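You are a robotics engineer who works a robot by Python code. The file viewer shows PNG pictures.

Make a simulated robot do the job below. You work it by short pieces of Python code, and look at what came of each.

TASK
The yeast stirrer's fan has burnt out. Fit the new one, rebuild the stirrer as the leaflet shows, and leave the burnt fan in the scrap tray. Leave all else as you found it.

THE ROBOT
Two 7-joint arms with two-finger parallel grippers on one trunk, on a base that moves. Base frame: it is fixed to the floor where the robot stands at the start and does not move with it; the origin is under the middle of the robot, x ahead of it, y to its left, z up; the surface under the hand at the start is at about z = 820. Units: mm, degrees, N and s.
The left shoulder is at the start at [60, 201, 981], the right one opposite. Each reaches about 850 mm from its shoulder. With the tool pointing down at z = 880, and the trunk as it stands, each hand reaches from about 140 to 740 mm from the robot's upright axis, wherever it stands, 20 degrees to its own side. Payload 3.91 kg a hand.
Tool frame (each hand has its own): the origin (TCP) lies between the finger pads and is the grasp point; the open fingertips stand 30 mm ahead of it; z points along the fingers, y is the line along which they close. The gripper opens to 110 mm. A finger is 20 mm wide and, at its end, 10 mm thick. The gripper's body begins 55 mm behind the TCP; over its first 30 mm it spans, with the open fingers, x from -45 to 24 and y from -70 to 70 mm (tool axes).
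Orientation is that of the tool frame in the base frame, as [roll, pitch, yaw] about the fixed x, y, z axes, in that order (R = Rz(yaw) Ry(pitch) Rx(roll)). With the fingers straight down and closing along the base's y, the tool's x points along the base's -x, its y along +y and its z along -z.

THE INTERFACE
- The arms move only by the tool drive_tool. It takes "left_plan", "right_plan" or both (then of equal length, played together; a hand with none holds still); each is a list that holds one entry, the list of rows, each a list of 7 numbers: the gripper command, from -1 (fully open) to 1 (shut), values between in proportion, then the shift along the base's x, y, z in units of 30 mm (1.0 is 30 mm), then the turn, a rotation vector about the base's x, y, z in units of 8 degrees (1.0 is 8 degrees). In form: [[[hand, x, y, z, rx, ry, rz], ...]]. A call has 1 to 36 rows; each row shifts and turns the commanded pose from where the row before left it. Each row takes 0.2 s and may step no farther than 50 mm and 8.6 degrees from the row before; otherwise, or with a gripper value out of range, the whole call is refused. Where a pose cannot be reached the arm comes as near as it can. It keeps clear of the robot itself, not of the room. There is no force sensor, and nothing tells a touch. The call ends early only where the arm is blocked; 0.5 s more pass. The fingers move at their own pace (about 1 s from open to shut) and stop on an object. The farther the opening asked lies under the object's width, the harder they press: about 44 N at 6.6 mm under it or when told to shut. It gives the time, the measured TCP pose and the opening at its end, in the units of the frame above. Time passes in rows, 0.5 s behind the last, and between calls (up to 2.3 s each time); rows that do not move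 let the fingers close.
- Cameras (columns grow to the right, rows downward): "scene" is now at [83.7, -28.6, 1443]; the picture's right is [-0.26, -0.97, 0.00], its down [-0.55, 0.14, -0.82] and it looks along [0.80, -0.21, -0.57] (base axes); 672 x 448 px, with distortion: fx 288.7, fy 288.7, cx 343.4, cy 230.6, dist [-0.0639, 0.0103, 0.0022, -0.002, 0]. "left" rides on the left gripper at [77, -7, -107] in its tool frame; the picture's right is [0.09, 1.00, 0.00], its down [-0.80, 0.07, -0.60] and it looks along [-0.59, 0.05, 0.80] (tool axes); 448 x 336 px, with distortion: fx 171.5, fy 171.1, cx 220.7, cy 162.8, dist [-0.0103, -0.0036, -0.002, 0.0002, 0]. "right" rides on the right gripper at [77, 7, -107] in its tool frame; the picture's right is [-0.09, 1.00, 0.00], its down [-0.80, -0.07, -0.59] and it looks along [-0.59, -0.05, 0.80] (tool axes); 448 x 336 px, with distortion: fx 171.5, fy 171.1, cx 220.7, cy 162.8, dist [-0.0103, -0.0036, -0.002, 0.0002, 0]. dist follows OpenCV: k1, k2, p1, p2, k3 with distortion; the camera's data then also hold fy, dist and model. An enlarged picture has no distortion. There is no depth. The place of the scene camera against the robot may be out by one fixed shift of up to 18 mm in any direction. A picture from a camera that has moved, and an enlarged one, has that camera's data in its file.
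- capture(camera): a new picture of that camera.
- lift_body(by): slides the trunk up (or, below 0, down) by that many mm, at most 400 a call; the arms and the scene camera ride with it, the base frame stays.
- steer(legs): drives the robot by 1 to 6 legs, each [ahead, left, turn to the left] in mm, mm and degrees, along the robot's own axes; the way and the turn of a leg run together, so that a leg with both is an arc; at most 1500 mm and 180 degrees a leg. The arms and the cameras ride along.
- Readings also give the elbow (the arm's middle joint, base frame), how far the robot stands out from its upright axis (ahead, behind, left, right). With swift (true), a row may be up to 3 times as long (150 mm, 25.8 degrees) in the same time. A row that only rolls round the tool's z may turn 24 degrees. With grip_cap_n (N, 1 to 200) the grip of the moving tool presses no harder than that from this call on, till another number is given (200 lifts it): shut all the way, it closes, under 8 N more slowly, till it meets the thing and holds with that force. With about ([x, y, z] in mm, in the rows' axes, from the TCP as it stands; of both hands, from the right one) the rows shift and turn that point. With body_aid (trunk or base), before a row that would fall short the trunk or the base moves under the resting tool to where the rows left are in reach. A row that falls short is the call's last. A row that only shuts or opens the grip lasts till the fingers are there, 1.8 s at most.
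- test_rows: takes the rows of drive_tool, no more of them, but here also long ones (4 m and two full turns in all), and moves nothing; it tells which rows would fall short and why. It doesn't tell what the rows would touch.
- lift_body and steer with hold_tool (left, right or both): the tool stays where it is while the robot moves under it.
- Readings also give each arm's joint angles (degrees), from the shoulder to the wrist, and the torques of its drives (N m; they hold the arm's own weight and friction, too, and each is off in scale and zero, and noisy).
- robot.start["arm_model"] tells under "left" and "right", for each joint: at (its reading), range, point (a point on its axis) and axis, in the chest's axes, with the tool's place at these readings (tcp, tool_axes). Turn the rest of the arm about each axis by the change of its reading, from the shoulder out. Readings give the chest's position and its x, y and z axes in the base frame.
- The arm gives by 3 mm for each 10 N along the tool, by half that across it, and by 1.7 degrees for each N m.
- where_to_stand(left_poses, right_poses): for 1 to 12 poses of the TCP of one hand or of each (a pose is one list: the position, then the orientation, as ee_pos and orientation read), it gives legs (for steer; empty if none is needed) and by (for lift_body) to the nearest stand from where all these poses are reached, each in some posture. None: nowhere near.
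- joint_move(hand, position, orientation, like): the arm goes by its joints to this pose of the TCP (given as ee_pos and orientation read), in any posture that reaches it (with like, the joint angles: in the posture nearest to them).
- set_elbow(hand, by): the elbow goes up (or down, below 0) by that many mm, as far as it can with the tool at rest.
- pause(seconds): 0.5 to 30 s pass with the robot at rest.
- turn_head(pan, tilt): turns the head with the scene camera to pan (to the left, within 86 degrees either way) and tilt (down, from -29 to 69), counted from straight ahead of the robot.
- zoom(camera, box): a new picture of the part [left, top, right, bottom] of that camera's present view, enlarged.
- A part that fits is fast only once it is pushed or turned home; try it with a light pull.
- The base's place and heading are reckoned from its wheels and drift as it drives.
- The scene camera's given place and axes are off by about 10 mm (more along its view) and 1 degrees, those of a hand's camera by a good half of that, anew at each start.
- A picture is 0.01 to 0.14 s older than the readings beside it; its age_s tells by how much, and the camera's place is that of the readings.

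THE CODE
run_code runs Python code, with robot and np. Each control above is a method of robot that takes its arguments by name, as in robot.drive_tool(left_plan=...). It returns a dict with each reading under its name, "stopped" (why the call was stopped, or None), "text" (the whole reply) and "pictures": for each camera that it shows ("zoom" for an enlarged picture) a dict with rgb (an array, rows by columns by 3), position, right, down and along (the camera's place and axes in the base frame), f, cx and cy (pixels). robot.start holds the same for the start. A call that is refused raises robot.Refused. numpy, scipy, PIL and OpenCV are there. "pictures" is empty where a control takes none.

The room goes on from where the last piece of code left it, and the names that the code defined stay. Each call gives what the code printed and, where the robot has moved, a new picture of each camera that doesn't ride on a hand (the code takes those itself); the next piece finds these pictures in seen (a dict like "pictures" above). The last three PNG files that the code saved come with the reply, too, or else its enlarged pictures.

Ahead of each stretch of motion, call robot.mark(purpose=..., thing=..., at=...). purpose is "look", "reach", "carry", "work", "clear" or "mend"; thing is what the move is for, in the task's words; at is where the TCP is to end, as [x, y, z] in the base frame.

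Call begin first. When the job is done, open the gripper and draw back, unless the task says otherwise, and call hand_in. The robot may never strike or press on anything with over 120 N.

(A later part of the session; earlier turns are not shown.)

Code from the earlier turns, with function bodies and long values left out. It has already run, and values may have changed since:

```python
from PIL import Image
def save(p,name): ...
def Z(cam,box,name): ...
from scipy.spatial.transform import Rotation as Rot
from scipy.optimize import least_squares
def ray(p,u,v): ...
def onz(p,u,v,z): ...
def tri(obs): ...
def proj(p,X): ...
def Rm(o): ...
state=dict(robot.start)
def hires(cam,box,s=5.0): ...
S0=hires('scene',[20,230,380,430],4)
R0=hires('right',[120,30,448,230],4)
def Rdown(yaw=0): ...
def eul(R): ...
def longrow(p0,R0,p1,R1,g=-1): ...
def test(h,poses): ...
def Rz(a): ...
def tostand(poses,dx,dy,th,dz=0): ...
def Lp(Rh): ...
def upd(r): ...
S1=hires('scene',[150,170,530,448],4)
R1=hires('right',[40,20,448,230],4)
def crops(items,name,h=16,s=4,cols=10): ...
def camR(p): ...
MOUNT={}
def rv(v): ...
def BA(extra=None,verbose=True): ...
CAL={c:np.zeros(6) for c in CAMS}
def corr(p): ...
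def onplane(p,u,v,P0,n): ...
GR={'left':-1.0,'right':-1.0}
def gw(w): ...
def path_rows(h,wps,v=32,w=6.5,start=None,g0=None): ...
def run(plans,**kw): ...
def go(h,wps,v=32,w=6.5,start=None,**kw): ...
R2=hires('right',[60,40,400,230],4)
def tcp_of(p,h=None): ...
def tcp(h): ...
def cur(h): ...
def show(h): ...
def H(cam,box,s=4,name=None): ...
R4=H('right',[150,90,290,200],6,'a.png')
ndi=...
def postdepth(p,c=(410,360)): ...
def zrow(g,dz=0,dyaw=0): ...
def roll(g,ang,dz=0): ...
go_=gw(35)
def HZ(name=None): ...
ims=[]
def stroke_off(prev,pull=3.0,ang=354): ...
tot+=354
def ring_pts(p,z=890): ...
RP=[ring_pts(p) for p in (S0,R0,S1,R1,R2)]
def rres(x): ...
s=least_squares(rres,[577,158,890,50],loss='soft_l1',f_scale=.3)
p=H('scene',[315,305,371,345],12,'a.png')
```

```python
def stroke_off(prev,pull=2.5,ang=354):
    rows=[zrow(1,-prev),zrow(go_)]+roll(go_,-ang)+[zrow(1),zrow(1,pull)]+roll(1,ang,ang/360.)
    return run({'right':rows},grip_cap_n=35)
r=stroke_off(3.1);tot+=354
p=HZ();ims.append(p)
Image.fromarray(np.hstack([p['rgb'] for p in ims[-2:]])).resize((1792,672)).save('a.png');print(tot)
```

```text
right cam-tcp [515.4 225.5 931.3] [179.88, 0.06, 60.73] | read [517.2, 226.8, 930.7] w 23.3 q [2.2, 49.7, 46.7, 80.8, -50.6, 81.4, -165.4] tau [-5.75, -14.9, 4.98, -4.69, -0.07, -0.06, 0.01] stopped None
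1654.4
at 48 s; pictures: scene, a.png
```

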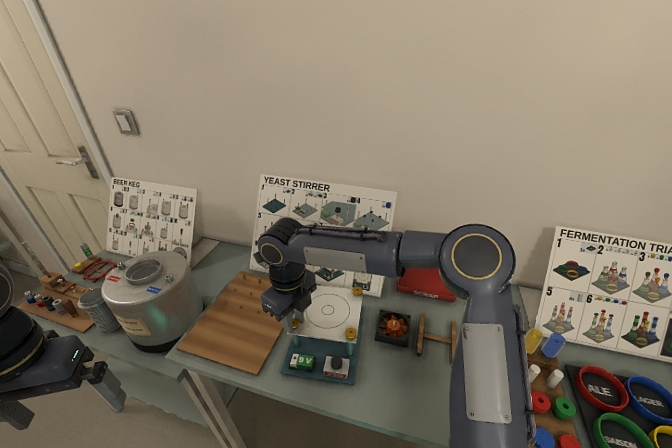

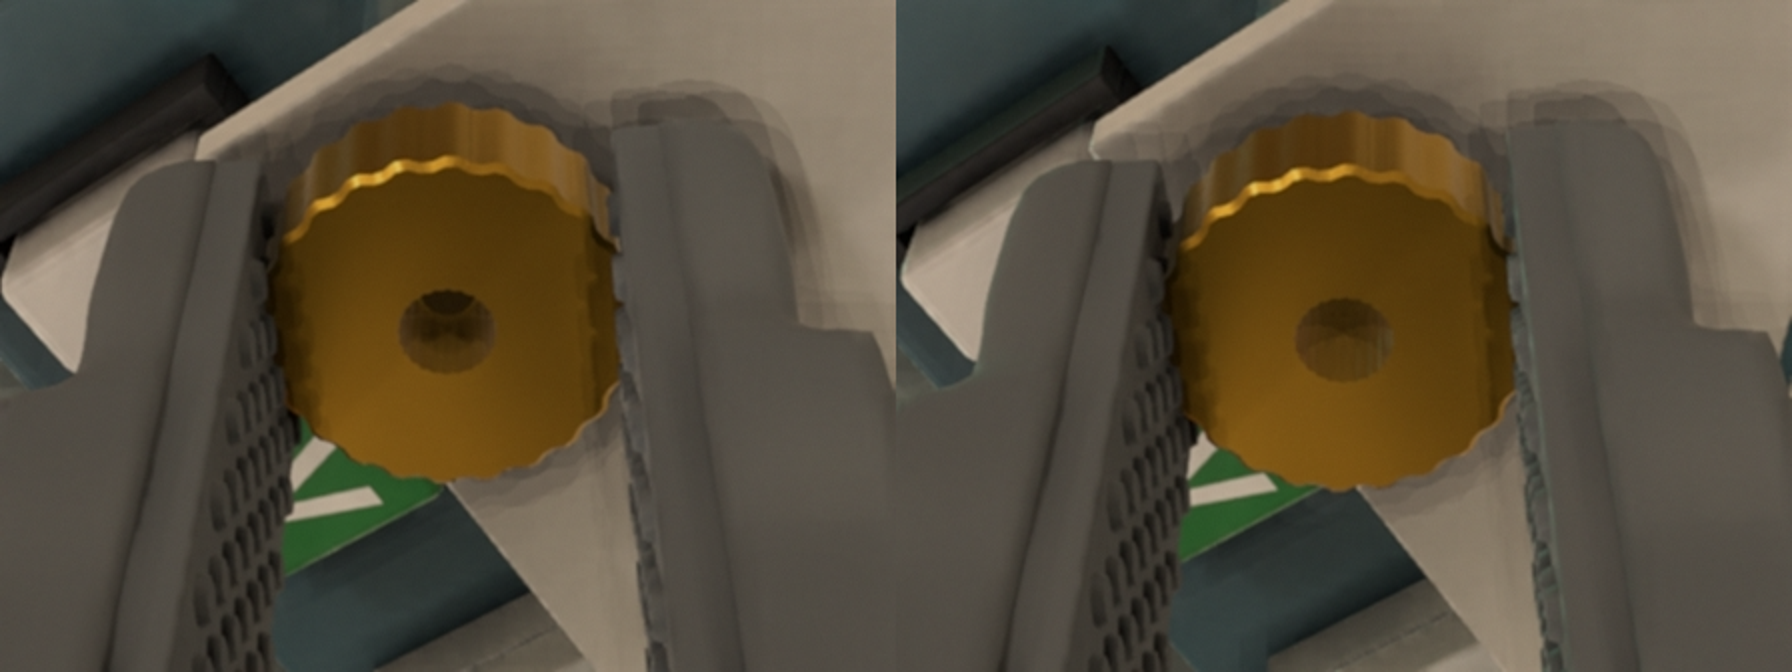

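```python
def est(h):
    t,Rt=tcp(h);t2=np.array(state[h+'_ee_pos']);R2_=Rm(state[h+'_orientation'])
    return (t+t2)/2,Rot.from_matrix([Rt,R2_]).mean().as_matrix()
cur=est
YAW={'right':240.7}
def yaw_now(h='right'):
    Rt=est(h)[1];a=np.degrees(np.arctan2(-Rt[1,0],-Rt[0,0]))
    return a+360*np.round((YAW[h]-a)/360)
def fly(pts,yaw1,g,h='right',v=32,vend=6,vstart=8,rad=15,yspan=(0.0,1.0),gat=0.0,start=None,level=True):
    """tool-down flight along a polyline with rounded corners; the yaw and the grip change on the way"""
    p0,Rt=est(h) if start is None else start;y0=yaw_now(h) if start is None else start[2] if len(start)>2 else yaw_now(h)
    P=[p0]+[np.array(q,float) for q in pts];C=[P[0]]
    for i in range(1,len(P)-1):
        a,b=P[i-1]-P[i],P[i+1]-P[i];ra=min(rad,np.linalg.norm(a)*.45);rb=min(rad,np.linalg.norm(b)*.45)
        A,B=P[i]+a/np.linalg.norm(a)*ra,P[i]+b/np.linalg.norm(b)*rb
        C+=[(1-t)**2*A+2*t*(1-t)*P[i]+t*t*B for t in np.linspace(0,1,8)]
    C.append(P[-1]);C=np.array(C);s=np.r_[0,np.cumsum(np.linalg.norm(np.diff(C,axis=0),axis=1))];L=s[-1]
    ss=np.linspace(0,L,600);dy=yaw1-y0;s0,s1=yspan
    s0=s0*L if s0<=1 else s0;s1=s1*L if 0<s1<=1 else L+s1
    yy=np.clip((ss-s0)/max(s1-s0,1e-6),0,1)*dy
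    vv=np.minimum(v,np.minimum(np.sqrt(vstart**2+2*7*ss),np.sqrt(vend**2+2*5*(L-ss))))
    dt=np.maximum(np.diff(ss)/vv[1:],np.abs(np.diff(yy))/8.2);T=np.r_[0,np.cumsum(dt)];n=int(np.ceil(T[-1]))
    tt=np.linspace(0,T[-1],n+1);sn=np.interp(tt,T,ss);yn=np.interp(tt,T,yy)
    X=np.stack([np.interp(sn,s,C[:,k]) for k in range(3)],1)
    rows=[]
    for i in range(n):
        gg=g if sn[i]>=gat else GR[h]
        rows.append([float(gg)]+[float(x) for x in (X[i+1]-X[i])/30]+[0,0,float((yn[i+1]-yn[i])/8)])
    YAW[h]=yaw1
    return rows
def chk(h,rows):
    t=robot.test_rows(**{h+'_plan':[rows[:36]]})['text'];print(len(rows),'rows:',t);return 'every row' in t
PARK={'FL':(425,25),'FR':(425,-15),'BR':(425,-55),'BL':(425,-95)}
PARK={'FL':(425,-95),'FR':(425,-55),'BR':(425,-15),'BL':(425,25)}
p0=est('right')[0];x,y=PARK['FL']
rows=fly([[p0[0],p0[1],962],[470,60,962],[x,y,900],[x,y,850.5]],90,1,yspan=(15,-25))
if chk('right',rows):
    robot.mark(purpose='carry',thing='front left nut',at=[x,y,850.5])
    r=run({'right':rows})
    Ra=H('right',[100,40,340,200],5,'a.png')
    Sa=H('scene',[280,290,480,440],6,'s.png')
```

```text
22 rows: every row is in reach
right cam-tcp [425.1 -97.4 850.3] [179.78, -0.07, -90.25] | read [424.3, -98.6, 850.5] w 23.3 q [35.0, 6.7, 19.6, 131.2, -33.5, 42.0, -58.3] tau [-2.12, -7.27, 2.08, -3.11, 0.06, -0.17, 0.14] stopped None
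at 53 s; pictures: scene, a.png, s.png
```

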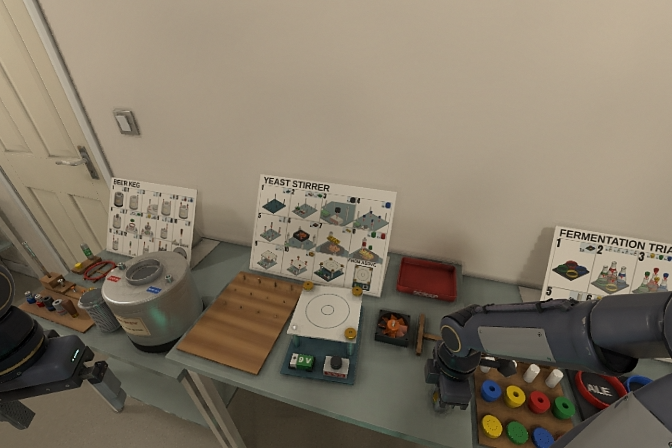

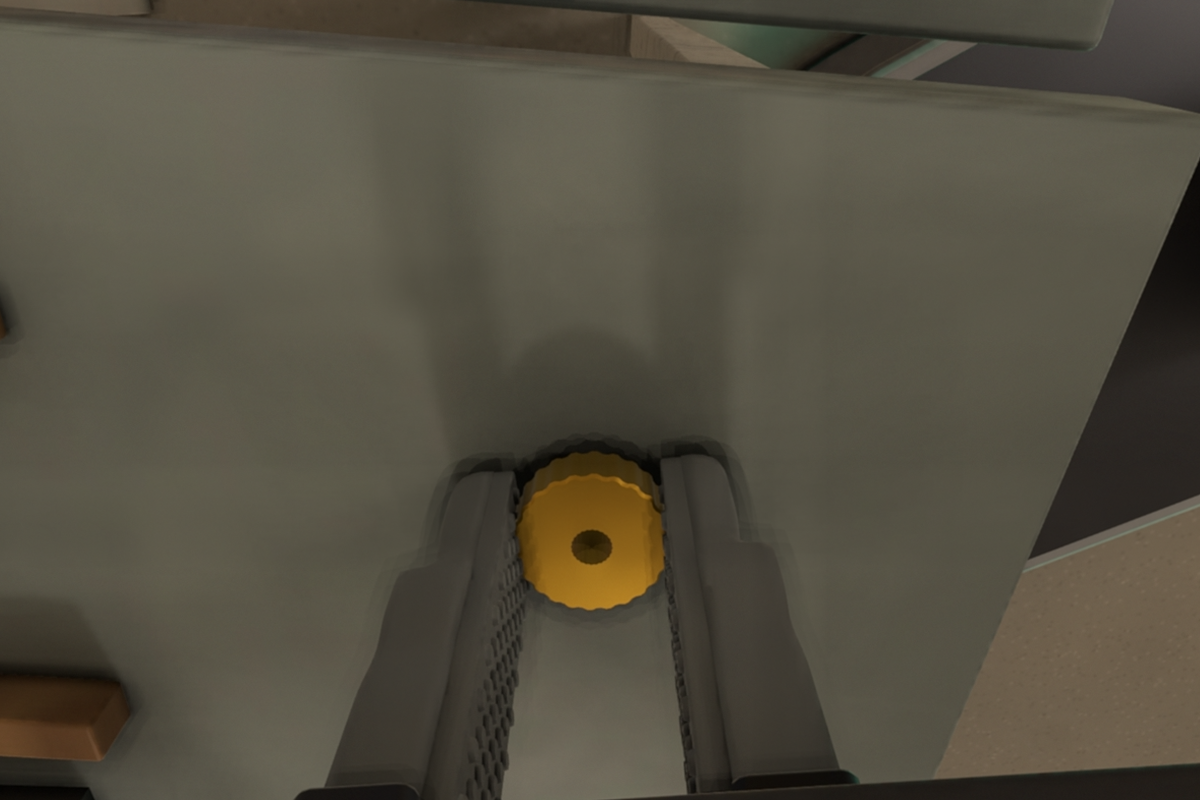

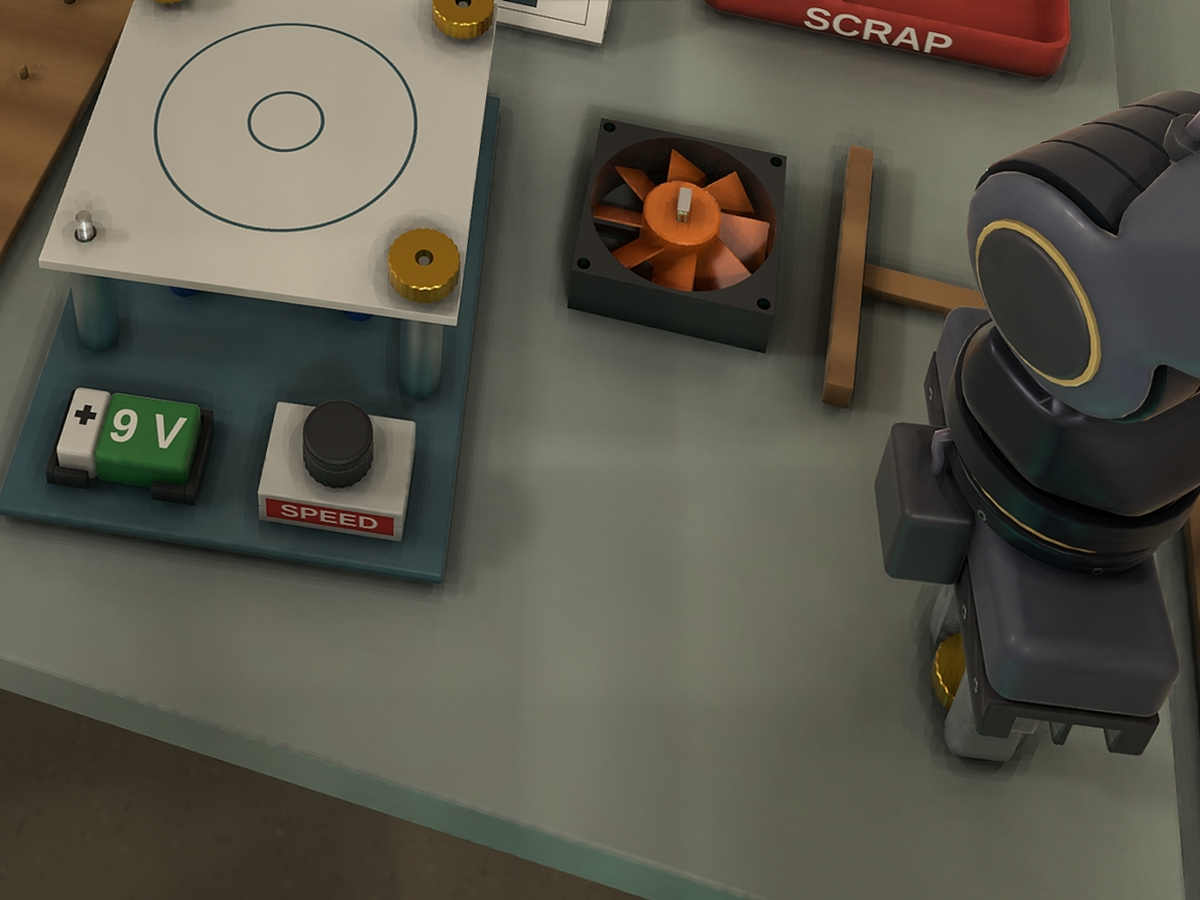

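```python
LF=H('scene',[245,168,402,302],10,'a.png')
S2=H('scene',[280,245,470,385],6,'s.png')
p=H('scene',[318,222,394,296],16,'b.png')
```

```text
at 53 s; pictures: a.png, s.png, b.png
```

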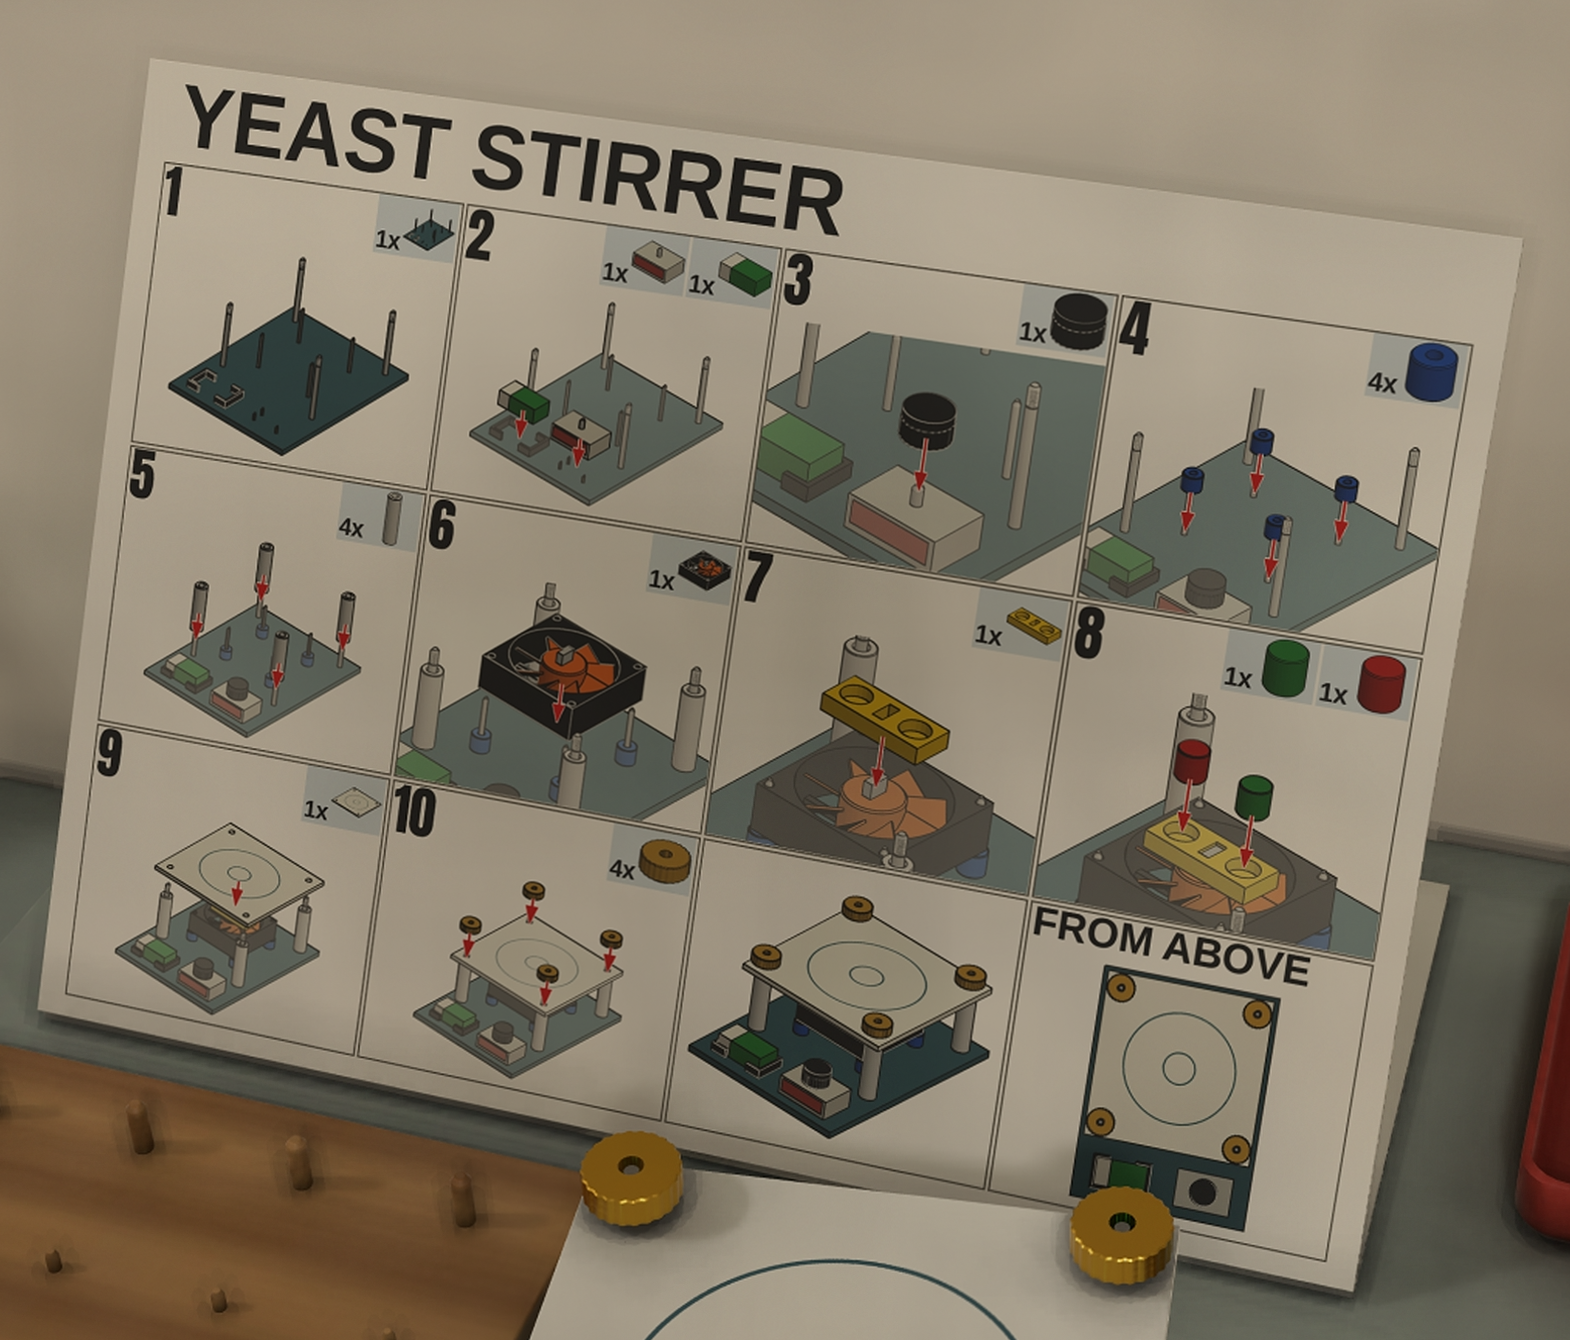

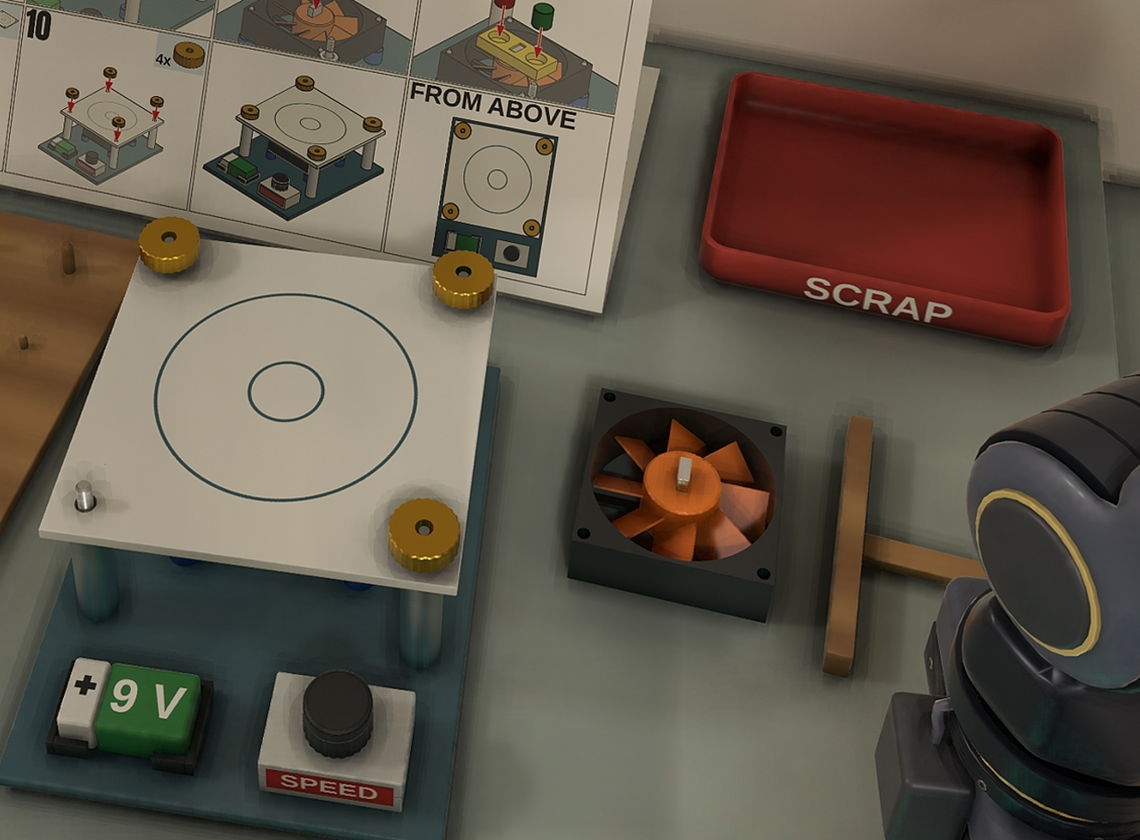

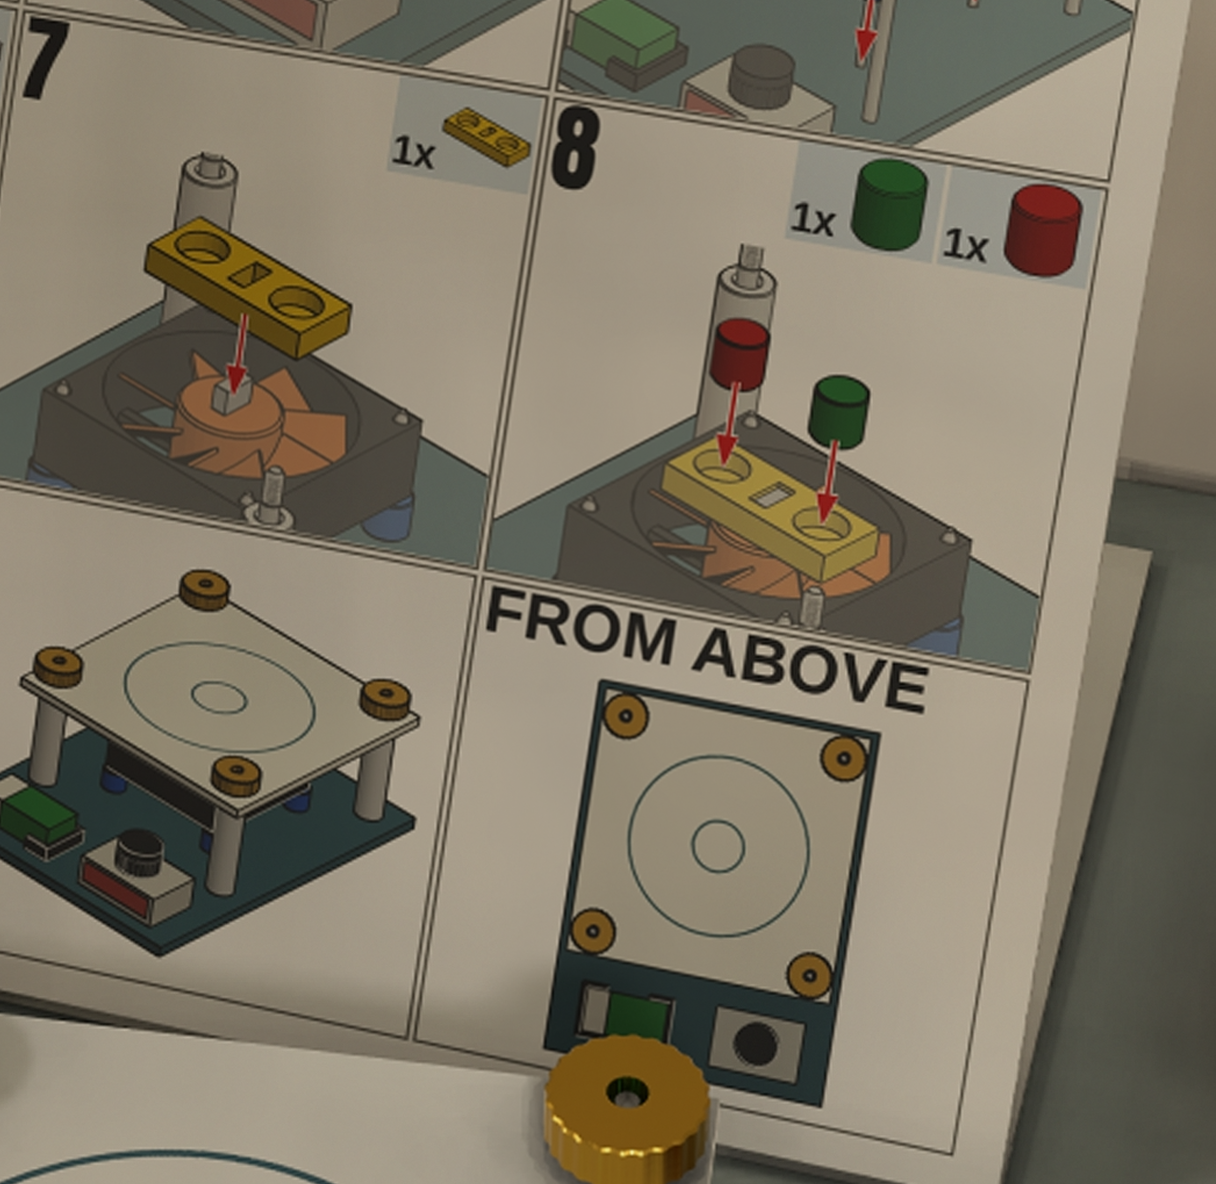

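```python
cS2=corr(S2);cLF=corr(LF)
a,b=onz(cLF,1355,1292,818.5),onz(cLF,38,1015,818.5);print('leaflet bottom',a,b)
d=(b-a)/np.linalg.norm(b-a)
# top corners lie straight above the bottom ones, across the bottom edge
print('top',onplane(cLF,1523,238,a,d),onplane(cLF,150,58,b,d))
for n,uv in dict(BL=(168,238),BR=(463,272),FR=(423,527)).items(): print(n,onz(cS2,*uv,903.5))
print('post FL',onz(cS2,85,502,891))
print('tray rim',[onz(cS2,*uv,843) for uv in [(703,243),(1066,317),(1060,125),(735,70)]],'foot',onz(cS2,880,322,818.5))
print('tray edge heights',[onz(cS2,880,282,z) for z in (835,840,845)])
print('table by fan',onplane(cS2,568,578,[556.8,40.4,0],np.array([.99,-.14,0])))
```

```text
leaflet bottom [702.4  27.3 818.5] [768.  445.  818.5]
top [ 851.9    3.8 1080.8] [ 919.2  421.2 1080.7]
BL [643.2 220.7 903.5]
BR [639.   92.7 903.5]
FR [511.7  97.6 903.5]
post FL [516.2 225.5 891. ]
tray rim [array([730.3, -18.3, 843. ]), array([ 703.4, -182.4,  843. ]), array([ 839.8, -207.2,  843. ]), array([863.9, -40.5, 843. ])] foot [ 713.  -103.9  818.5]
tray edge heights [array([ 722.9, -102.3,  835. ]), array([ 718. , -100.8,  840. ]), array([713. , -99.4, 845. ])]
table by fan [556.8  40.2 817.9]
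at 53 s; pictures: none, as the robot has not moved
```

```python
NUT={'FL':np.array([515.8,225.1]),'FR':np.array([511.6,97.2]),'BR':np.array([639.1,92.7]),'BL':np.array([643.3,220.5])}
PARKED={'FL':est('right')[0]}
def to_nut(n,yaw,z=922.5):
    p0=est('right')[0];x,y=NUT[n]
    mid=[p0[0]+.35*(x-p0[0]),p0[1]+.35*(y-p0[1]),955]
    rows=fly([[p0[0],p0[1],895],mid,[x,y,955],[x,y,z]],yaw,gw(40),yspan=(20,-15))
    return rows
robot.mark(purpose='clear',thing='front left nut',at=[425,-98,895])
r=run({'right':[zrow(gw(40))]})
Ra=HZ('a.png')
rows=to_nut('FR',-130)
if chk('right',rows):
    robot.mark(purpose='reach',thing='front right nut',at=[511.6,97.2,922.5])
    r=run({'right':rows});print([l for l in r['text'].split('\n') if 'allow' in l])
    Rb=HZ();Image.fromarray(np.hstack([Ra['rgb'],Rb['rgb']])).resize((1792,672)).save('a.png')
    chk('right',roll(1,365,1))
```

```text
right cam-tcp [425.2 -97.4 850.3] [179.76, -0.2, -90.37] | read [425.9, -97.1, 850.9] w 40.2 q [34.9, 6.9, 19.6, 131.3, -33.7, 41.9, -58.0] tau [-2.34, -7.66, 2.3, -4.23, 0.07, -0.03, 0.05] stopped None
30 rows: every row is in reach
right cam-tcp [509.5  98.8 922.7] [179.82, -0.05, 50.19] | read [511.3, 98.9, 921.8] w 40.2 q [-25.6, 26.5, -15.3, 100.1, -15.2, 59.1, 171.6] tau [-3.79, -10.37, 1.93, -5.58, -0.08, -0.17, 0.08] stopped None
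["right joints allow a turn about the tool's z of: [60.0, -360.0]"]
16 rows: every row is in reach
at 60 s; pictures: scene, a.png
```

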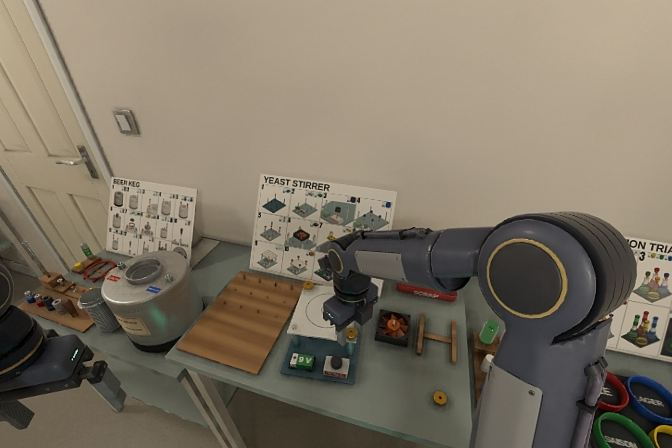

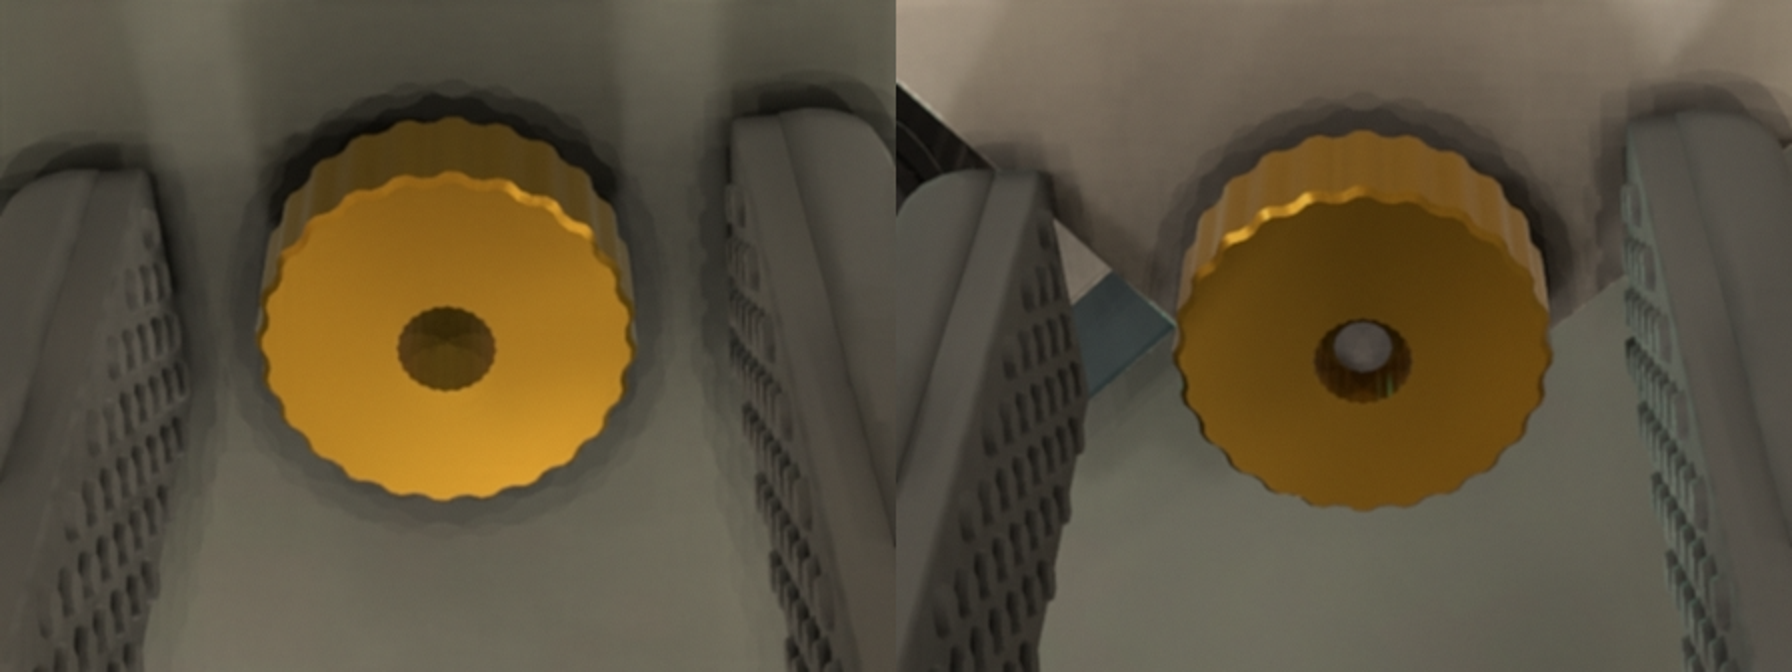

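```python
def toolcam(p,h=None):
    h=h or p['cam'];mt,mR=MOUNT[h];e=CAL[h];R=mR@rv(e[3:])
    q=dict(p);q.update(position=mt+mR@e[:3],right=R[:,0],down=R[:,1],along=R[:,2]);return q
def find_nut(p):
    im=p['rgb'].astype(float);R_,G_,B_=im[...,0],im[...,1],im[...,2]
    m=(B_<.38*R_)&(G_>.55*R_)&(G_<.9*R_)&(R_>45)
    m=ndi.binary_fill_holes(ndi.binary_opening(ndi.binary_closing(m,iterations=2),iterations=3))
    lab,n=ndi.label(m);k=1+np.argmax(ndi.sum(m,lab,range(1,n+1)));yy,xx=np.nonzero(lab==k)
    c=np.array([xx.mean(),yy.mean()+17.]);g=ndi.gaussian_filter(np.log(R_+5),1.0)
    a=np.linspace(0,2*np.pi,72,endpoint=False);best=None
    def score(c,s=1.0):
        f=lambda k: ndi.map_coordinates(g,[c[1]+k*s*21*np.sin(a),c[0]+k*s*24.3*np.cos(a)],order=1)
        return np.clip(f(1.07)-f(.93),-.3,.3).mean()
    best=max(((score(c+[dx,dy]),dx,dy) for dx in range(-12,13) for dy in range(-14,15)));c=c+best[1:]
    best=max(((score(c+[dx,dy]),dx,dy) for dx in np.arange(-1,1.1,.2) for dy in np.arange(-1,1.1,.2)))
    return c+best[1:],best[0]
def nut_tool(p,zt):
    c,s=find_nut(p);X=onz(toolcam(p),*c,zt);print('hole px',c,'score %.2f'%s,'tool',np.round(X,2).tolist());return X
for p in (ims[0],ims[3],Ra,Rb): nut_tool(p,19)
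print(onz(toolcam(R4),409.25,360.9,19))
```

```text
hole px [224.2 178.4] score 0.27 tool [-1.27, -0.06, 19.0]
hole px [223.1 172.9] score 0.27 tool [-0.36, -0.12, 19.0]
hole px [224.3 172.7] score 0.30 tool [-0.34, 0.05, 19.0]
hole px [232.6 178.1] score 0.30 tool [-1.32, 1.1, 19.0]
[-0.4 -0.1 19. ]
at 60 s; pictures: none, as the robot has not moved
```

```python
_fn=find_nut
def find_nut(p):
    c,s=_fn(p);g=ndi.gaussian_filter(np.log(p['rgb'][...,0].astype(float)+5),.8)
    a=np.linspace(0,2*np.pi,72,endpoint=False);ks=np.linspace(.8,1.25,46)
    for it in range(2):
        E=[]
        for t in a:
            v=ndi.map_coordinates(g,[c[1]+ks*21*np.sin(t),c[0]+ks*24.3*np.cos(t)],order=1);d=np.gradient(v);k=ks[np.argmax(d)]
            E.append([c[0]+k*24.3*np.cos(t),c[1]+k*21*np.sin(t)])
        E=np.array(E)
        f=least_squares(lambda x:(np.hypot((E[:,0]-x[0])/24.3,(E[:,1]-x[1])/21)-x[2])*22,[*c,1],loss='soft_l1',f_scale=.5);c=f.x[:2]
    return c,f.x[2]
for p in (ims[0],ims[3],Ra,Rb): X=nut_tool(p,19.3)
def center_row(X,g,dz=0,ref=(-0.3,-0.1)):
    d=est('right')[1]@np.array([X[0]-ref[0],X[1]-ref[1],0]);print('centering by',np.round(d,2).tolist())
    return [float(g),d[0]/30,d[1]/30,dz/30,0,0,0]
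robot.mark(purpose='work',thing='front right nut',at=[511.6,97.2,929])
rows=[center_row(X,gw(40)),zrow(1),zrow(1,1.5)]+roll(1,365,1.0)
r=run({'right':rows},grip_cap_n=35);seq=[HZ()];nut_tool(seq[-1],19.3)
def restroke(prev,pull,ang=365): return [zrow(1,-prev),zrow(go_)]+roll(go_,-ang)+[zrow(1),zrow(1,pull)]+roll(1,ang,ang/360.)
for prev,pull in ((1.5,1.5),(1.5,1.5),(1.5,2.5)):
    r=run({'right':restroke(prev,pull)});seq.append(HZ());nut_tool(seq[-1],19.3)
    if r['stopped']: break
Image.fromarray(np.hstack([p['rgb'] for p in seq])).save('a.png')
```

```text
hole px [224.  178.5] score 0.97 tool [-1.48, -0.11, 19.3]
hole px [223.6 173.6] score 0.98 tool [-0.66, -0.09, 19.3]
hole px [222.8 172.5] score 0.99 tool [-0.48, -0.18, 19.3]
hole px [232.9 178.3] score 0.98 tool [-1.55, 1.12, 19.3]
centering by [0.14, -1.74, 0.0]
right cam-tcp [511.3  98.  923.2] [179.79, -0.45, 55.13] | read [510.5, 98.5, 923.8] w 23.1 q [25.2, 36.2, 54.7, 100.3, -49.2, 74.8, -166.3] tau [-4.82, -13.63, 5.88, -3.44, 0.61, 1.08, -0.01] stopped None
hole px [224.4 178.7] score 0.98 tool [-1.51, -0.06, 19.3]
right cam-tcp [511.8  96.7 925.2] [179.9, 0.01, 55.5] | read [510.9, 97.9, 925.2] w 23.1 q [25.0, 36.1, 54.6, 99.9, -48.7, 75.5, -167.1] tau [-3.83, -13.82, 5.57, -5.42, -0.28, 0.38, 0.01] stopped None
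hole px [223.3 169.6] score 0.98 tool [-0.02, -0.06, 19.3]
right cam-tcp [509.8  96.7 926.7] [179.9, -0.02, 55.07] | read [509.8, 96.4, 927.7] w 23.0 q [24.8, 35.8, 54.5, 99.7, -48.4, 75.6, -166.8] tau [-4.78, -13.54, 6.2, -5.17, 0.02, -0.25, 0.1] stopped None
hole px [223.2 163.1] score 0.98 tool [1.02, 0.02, 19.3]
right cam-tcp [510.8  96.6 928.5] [-179.96, -0.06, 55.21] | read [509.8, 97.4, 928.4] w 23.1 q [24.7, 35.3, 54.1, 99.8, -47.8, 75.3, -167.4] tau [-4.47, -14.55, 6.31, -5.84, -0.02, 0.28, 0.02] stopped None
hole px [223.  160.1] score 0.98 tool [1.51, 0.05, 19.3]
at 92 s; pictures: scene, a.png
```

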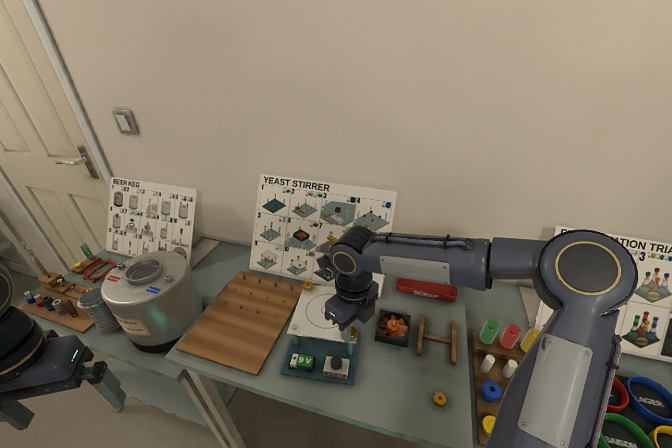

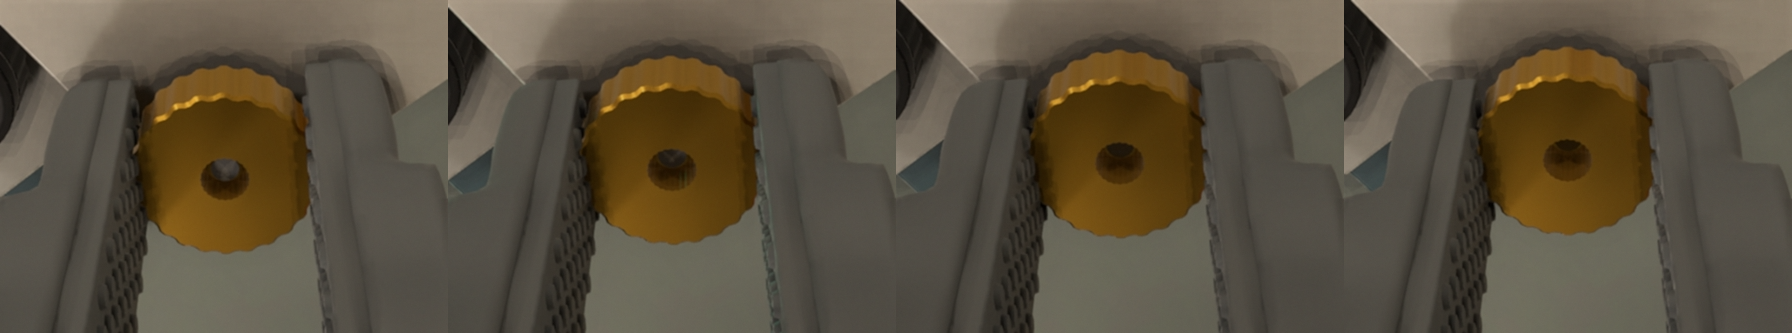

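```python
r=run({'right':[zrow(1,-3.0),zrow(go_)]+roll(go_,-212)})
z=est('right')[0][2];p=HZ();X=nut_tool(p,z-907.55)
r=run({'right':[center_row(X,go_,np.clip(926.3-z,-2,1)),zrow(1),zrow(1,2.5)]+roll(1,212,.6)})
q=HZ();nut_tool(q,19.3);Image.fromarray(np.hstack([p['rgb'],q['rgb']])).resize((1792,672)).save('a.png')
```

```text
right cam-tcp [511.9  97.  928.8] [179.95, -0.22, -156.96] | read [509.8, 97.5, 926.5] w 35.4 q [-4.7, 25.8, 11.9, 99.4, -27.2, 64.1, 28.5] tau [-4.02, -11.16, 3.21, -5.5, 0.14, -0.05, 0.0] stopped None
hole px [222.5 176.5] score 0.98 tool [-1.62, -0.35, 20.1]
centering by [1.31, 0.29, -0.01]
right cam-tcp [511.6  97.1 930.7] [179.9, -0.24, 55.28] | read [512.0, 95.8, 930.9] w 24.5 q [24.4, 34.8, 53.6, 99.5, -47.3, 75.3, -168.0] tau [-3.83, -12.42, 4.48, -4.71, -0.03, 0.38, 0.03] stopped None
hole px [223.5 172.5] score 0.99 tool [-0.49, -0.08, 19.3]
at 98 s; pictures: scene, a.png
```

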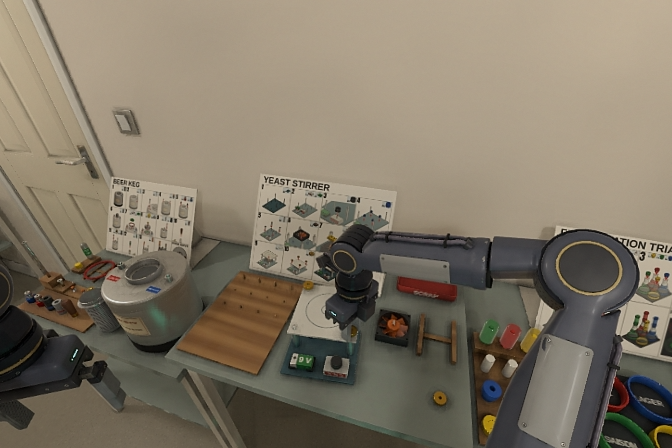

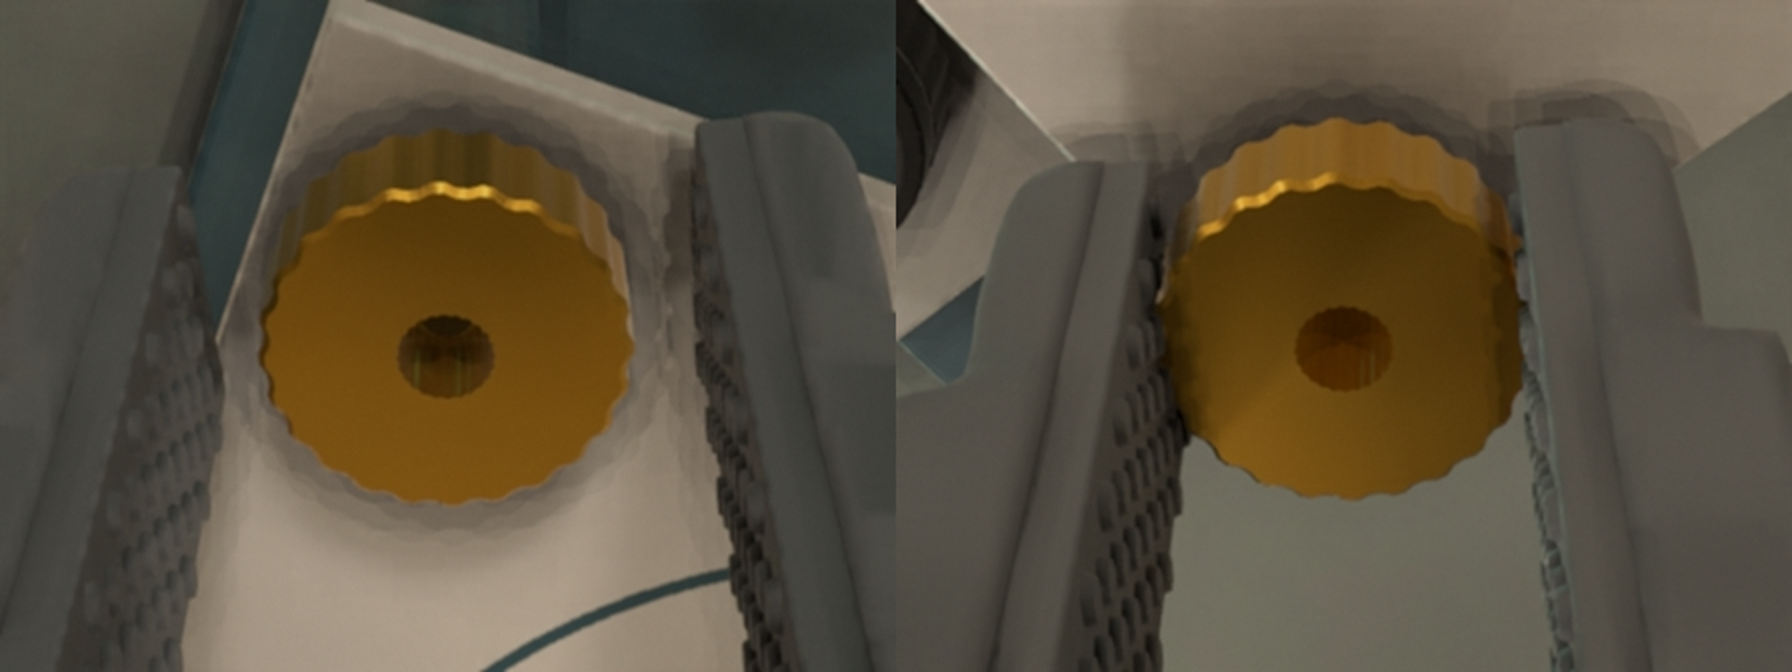

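```python
YAW['right']=235.
def park(n,z=850.6):
    p0=est('right')[0];x,y=PARK[n]
    far=np.array([x+.35*(p0[0]-x),y+.35*(p0[1]-y),945]) if n!='BL' else np.array([470,60,955])
    rows=fly([[p0[0],p0[1],958],far,[x,y,895],[x,y,z]],90,1,yspan=(15,-25))
    if not chk('right',rows): return False
    robot.mark(purpose='carry',thing=NAME[n],at=[x,y,z]);r=run({'right':rows})
    if r['stopped']: return False
    PARKED[n]=est('right')[0];return True
NAME=dict(FL='front left nut',FR='front right nut',BR='back right nut',BL='back left nut')
def leave(n,nxt,yaw):
    robot.mark(purpose='clear',thing=NAME[n],at=[*PARK[n],895])
    run({'right':[zrow(gw(40))]});a=HZ();nut_tool(a,19.3);PARKED[n]=(PARKED[n]+est('right')[0])/2
    rows=to_nut(nxt,yaw)
    if chk('right',rows):
        robot.mark(purpose='reach',thing=NAME[nxt],at=[*NUT[nxt],922.5])
        r=run({'right':rows});print([l for l in r['text'].split('\n') if 'allow' in l])
    b=HZ();Image.fromarray(np.hstack([a['rgb'],b['rgb']])).save('a.png');return b
if park('FR'):
    Rb=leave('FR','BR',-122)
    X=nut_tool(Rb,est('right')[0][2]-903.5);chk('right',roll(1,335,1))
    Rw=H('right',[60,40,400,230],4,'b.png')
```

```text
22 rows: every row is in reach
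right cam-tcp [422.9 -55.4 850.9] [179.75, -0.1, -90.19] | read [423.2, -54.4, 850.7] w 24.5 q [37.0, 11.4, 32.5, 130.9, -38.8, 44.7, -43.9] tau [-2.03, -8.08, 1.96, -3.39, -0.1, -0.18, 0.02] stopped None
right cam-tcp [422.5 -55.3 850.4] [179.73, -0.13, -90.18] | read [422.9, -54.2, 850.2] w 40.6 q [36.9, 11.5, 32.5, 131.0, -38.9, 44.7, -43.7] tau [-2.44, -8.65, 2.44, -3.96, 0.07, -0.16, 0.03] stopped None
hole px [221.1 173.7] score 0.98 tool [-0.65, -0.43, 19.3]
29 rows: every row is in reach
right cam-tcp [642.4  91.9 923.1] [179.9, 0.3, 58.21] | read [642.0, 92.2, 922.0] w 40.6 q [-1.5, 40.9, 6.3, 70.9, -25.4, 72.6, 158.4] tau [-5.34, -15.18, 2.69, -5.66, -0.02, -0.24, 0.0] stopped None
["right joints allow a turn about the tool's z of: [60.0, -350.0]"]
hole px [210.5 180.3] score 0.96 tool [-1.44, -1.99, 19.05]
15 rows: every row is in reach
at 110 s; pictures: scene, a.png, b.png
```

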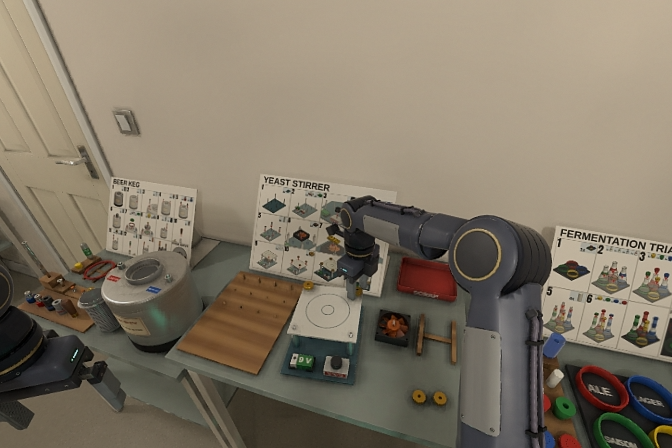

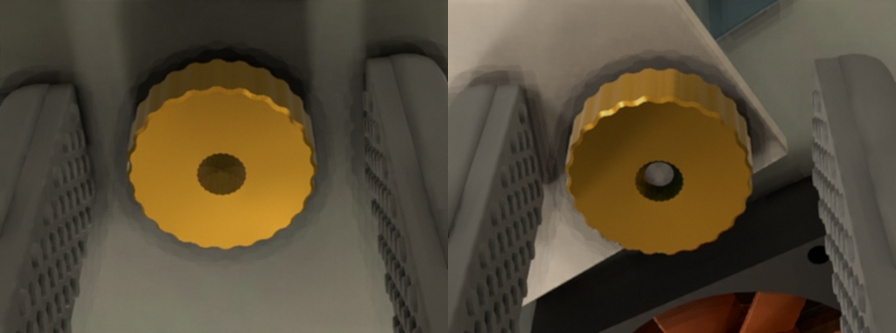

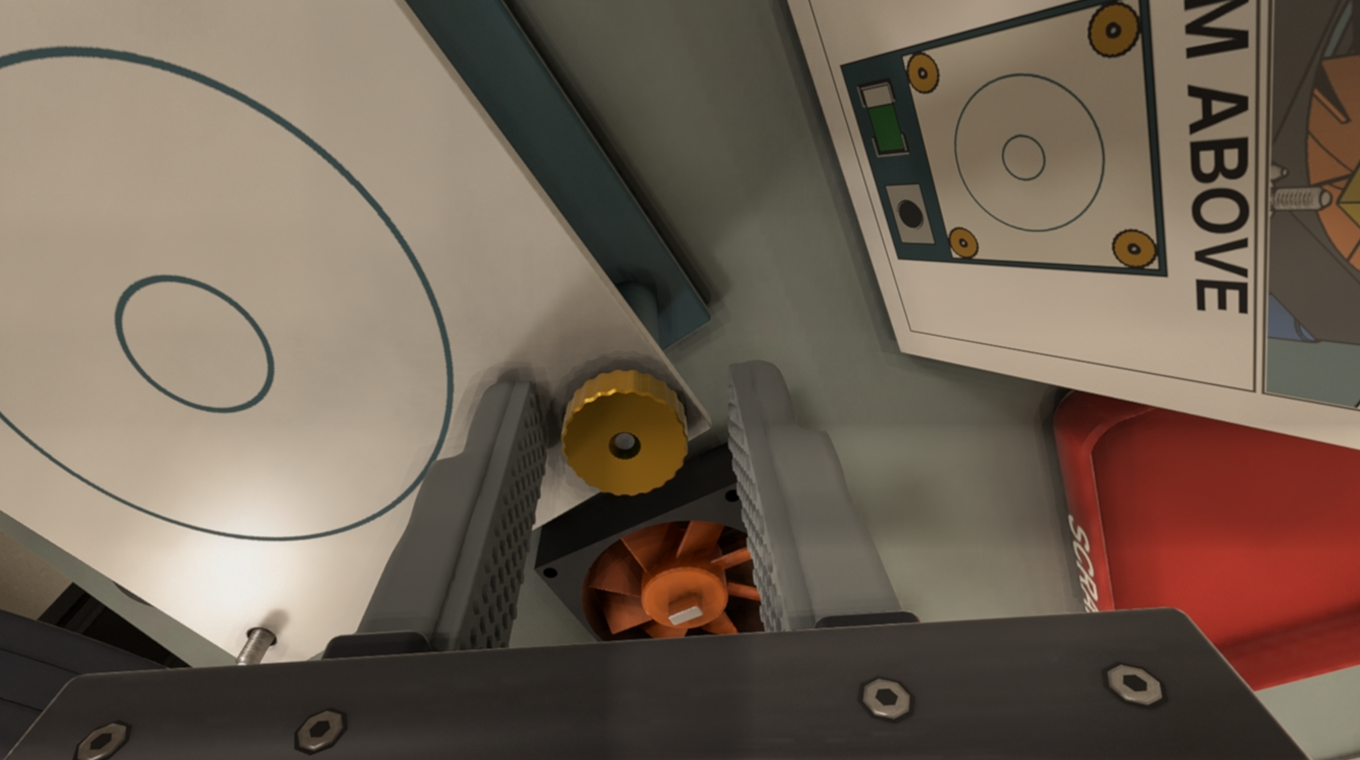

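```python
def unscrew(n,p,ang=335,N=5):
    robot.mark(purpose='work',thing=NAME[n],at=[*NUT[n],930]);seq=[]
    for i in range(N):
        top=903.5+i*ang/360.;z=est('right')[0][2];X=nut_tool(p,z-top);dz=top+19-z
        pull=2.5 if i==N-1 else 1.2
        rows=[]
        if np.hypot(X[0]+.3,X[1]+.1)>.9 or abs(dz)>1.3: rows.append(center_row(X,GR['right'],np.clip(dz,-1.5,1.5)*(abs(dz)>.8)))
        rows+=[zrow(1),zrow(1,pull)]+roll(1,ang,ang/360.)
        if i<N-1: rows+=[zrow(1,-pull-.4),zrow(go_)]+roll(go_,-ang)
        r=run({'right':rows},grip_cap_n=35)
        p=HZ();seq.append(p)
        if r['stopped']: break
    YAW['right']+=ang;nut_tool(p,19.3)
    Image.fromarray(np.hstack([p['rgb'] for p in seq])).save('a.png')
unscrew('BR',Rb)
```

```text
hole px [210.5 180.3] score 0.96 tool [-1.44, -1.99, 19.05]
centering by [-2.21, 0.02, 0.0]
right cam-tcp [638.6  93.5 923.4] [179.65, -0.13, 58.19] | read [639.8, 93.2, 923.9] w 35.0 q [-0.5, 40.4, 8.3, 71.9, -26.8, 72.2, 159.8] tau [-5.35, -14.78, 3.24, -5.97, -0.03, -0.21, 0.02] stopped None
hole px [226.9 176.9] score 0.97 tool [-1.19, 0.32, 19.21]
centering by [-0.11, -0.98, -0.0]
right cam-tcp [638.3  91.1 924.6] [179.77, -0.01, 57.83] | read [638.9, 91.1, 924.5] w 34.9 q [-0.7, 40.2, 7.8, 71.7, -26.4, 72.4, 159.6] tau [-6.28, -15.18, 2.92, -5.59, -0.06, -0.27, 0.05] stopped None
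hole px [221.  173.6] score 0.97 tool [-0.56, -0.43, 19.17]
right cam-tcp [640.1  90.6 925.5] [179.94, 0.03, 58.3] | read [639.2, 92.7, 925.6] w 35.1 q [0.0, 40.3, 9.0, 71.6, -27.1, 72.8, 159.7] tau [-6.12, -14.83, 3.04, -6.02, 0.06, -0.02, 0.12] stopped None
hole px [218.3 170.1] score 0.97 tool [-0.02, -0.76, 19.27]
right cam-tcp [640.3  91.5 925.3] [179.96, 0.0, 57.99] | read [640.0, 91.2, 927.1] w 34.6 q [0.1, 40.3, 9.3, 71.4, -27.2, 73.1, 159.9] tau [-6.23, -15.56, 3.47, -6.26, 0.01, -0.09, 0.02] stopped None
hole px [215.5 174. ] score 0.97 tool [-0.43, -1.18, 18.98]
centering by [-0.98, 0.46, -0.0]
right cam-tcp [637.7  92.8 930.7] [179.7, 0.04, 33.21] | read [637.9, 93.0, 929.5] w 23.4 q [25.8, 54.5, 63.6, 71.4, -64.4, 92.2, -157.0] tau [-6.43, -16.46, 5.95, -3.36, 0.14, -0.18, 0.11] stopped None
hole px [223.7 170.3] score 0.97 tool [-0.13, -0.02, 19.3]
at 148 s; pictures: scene
```

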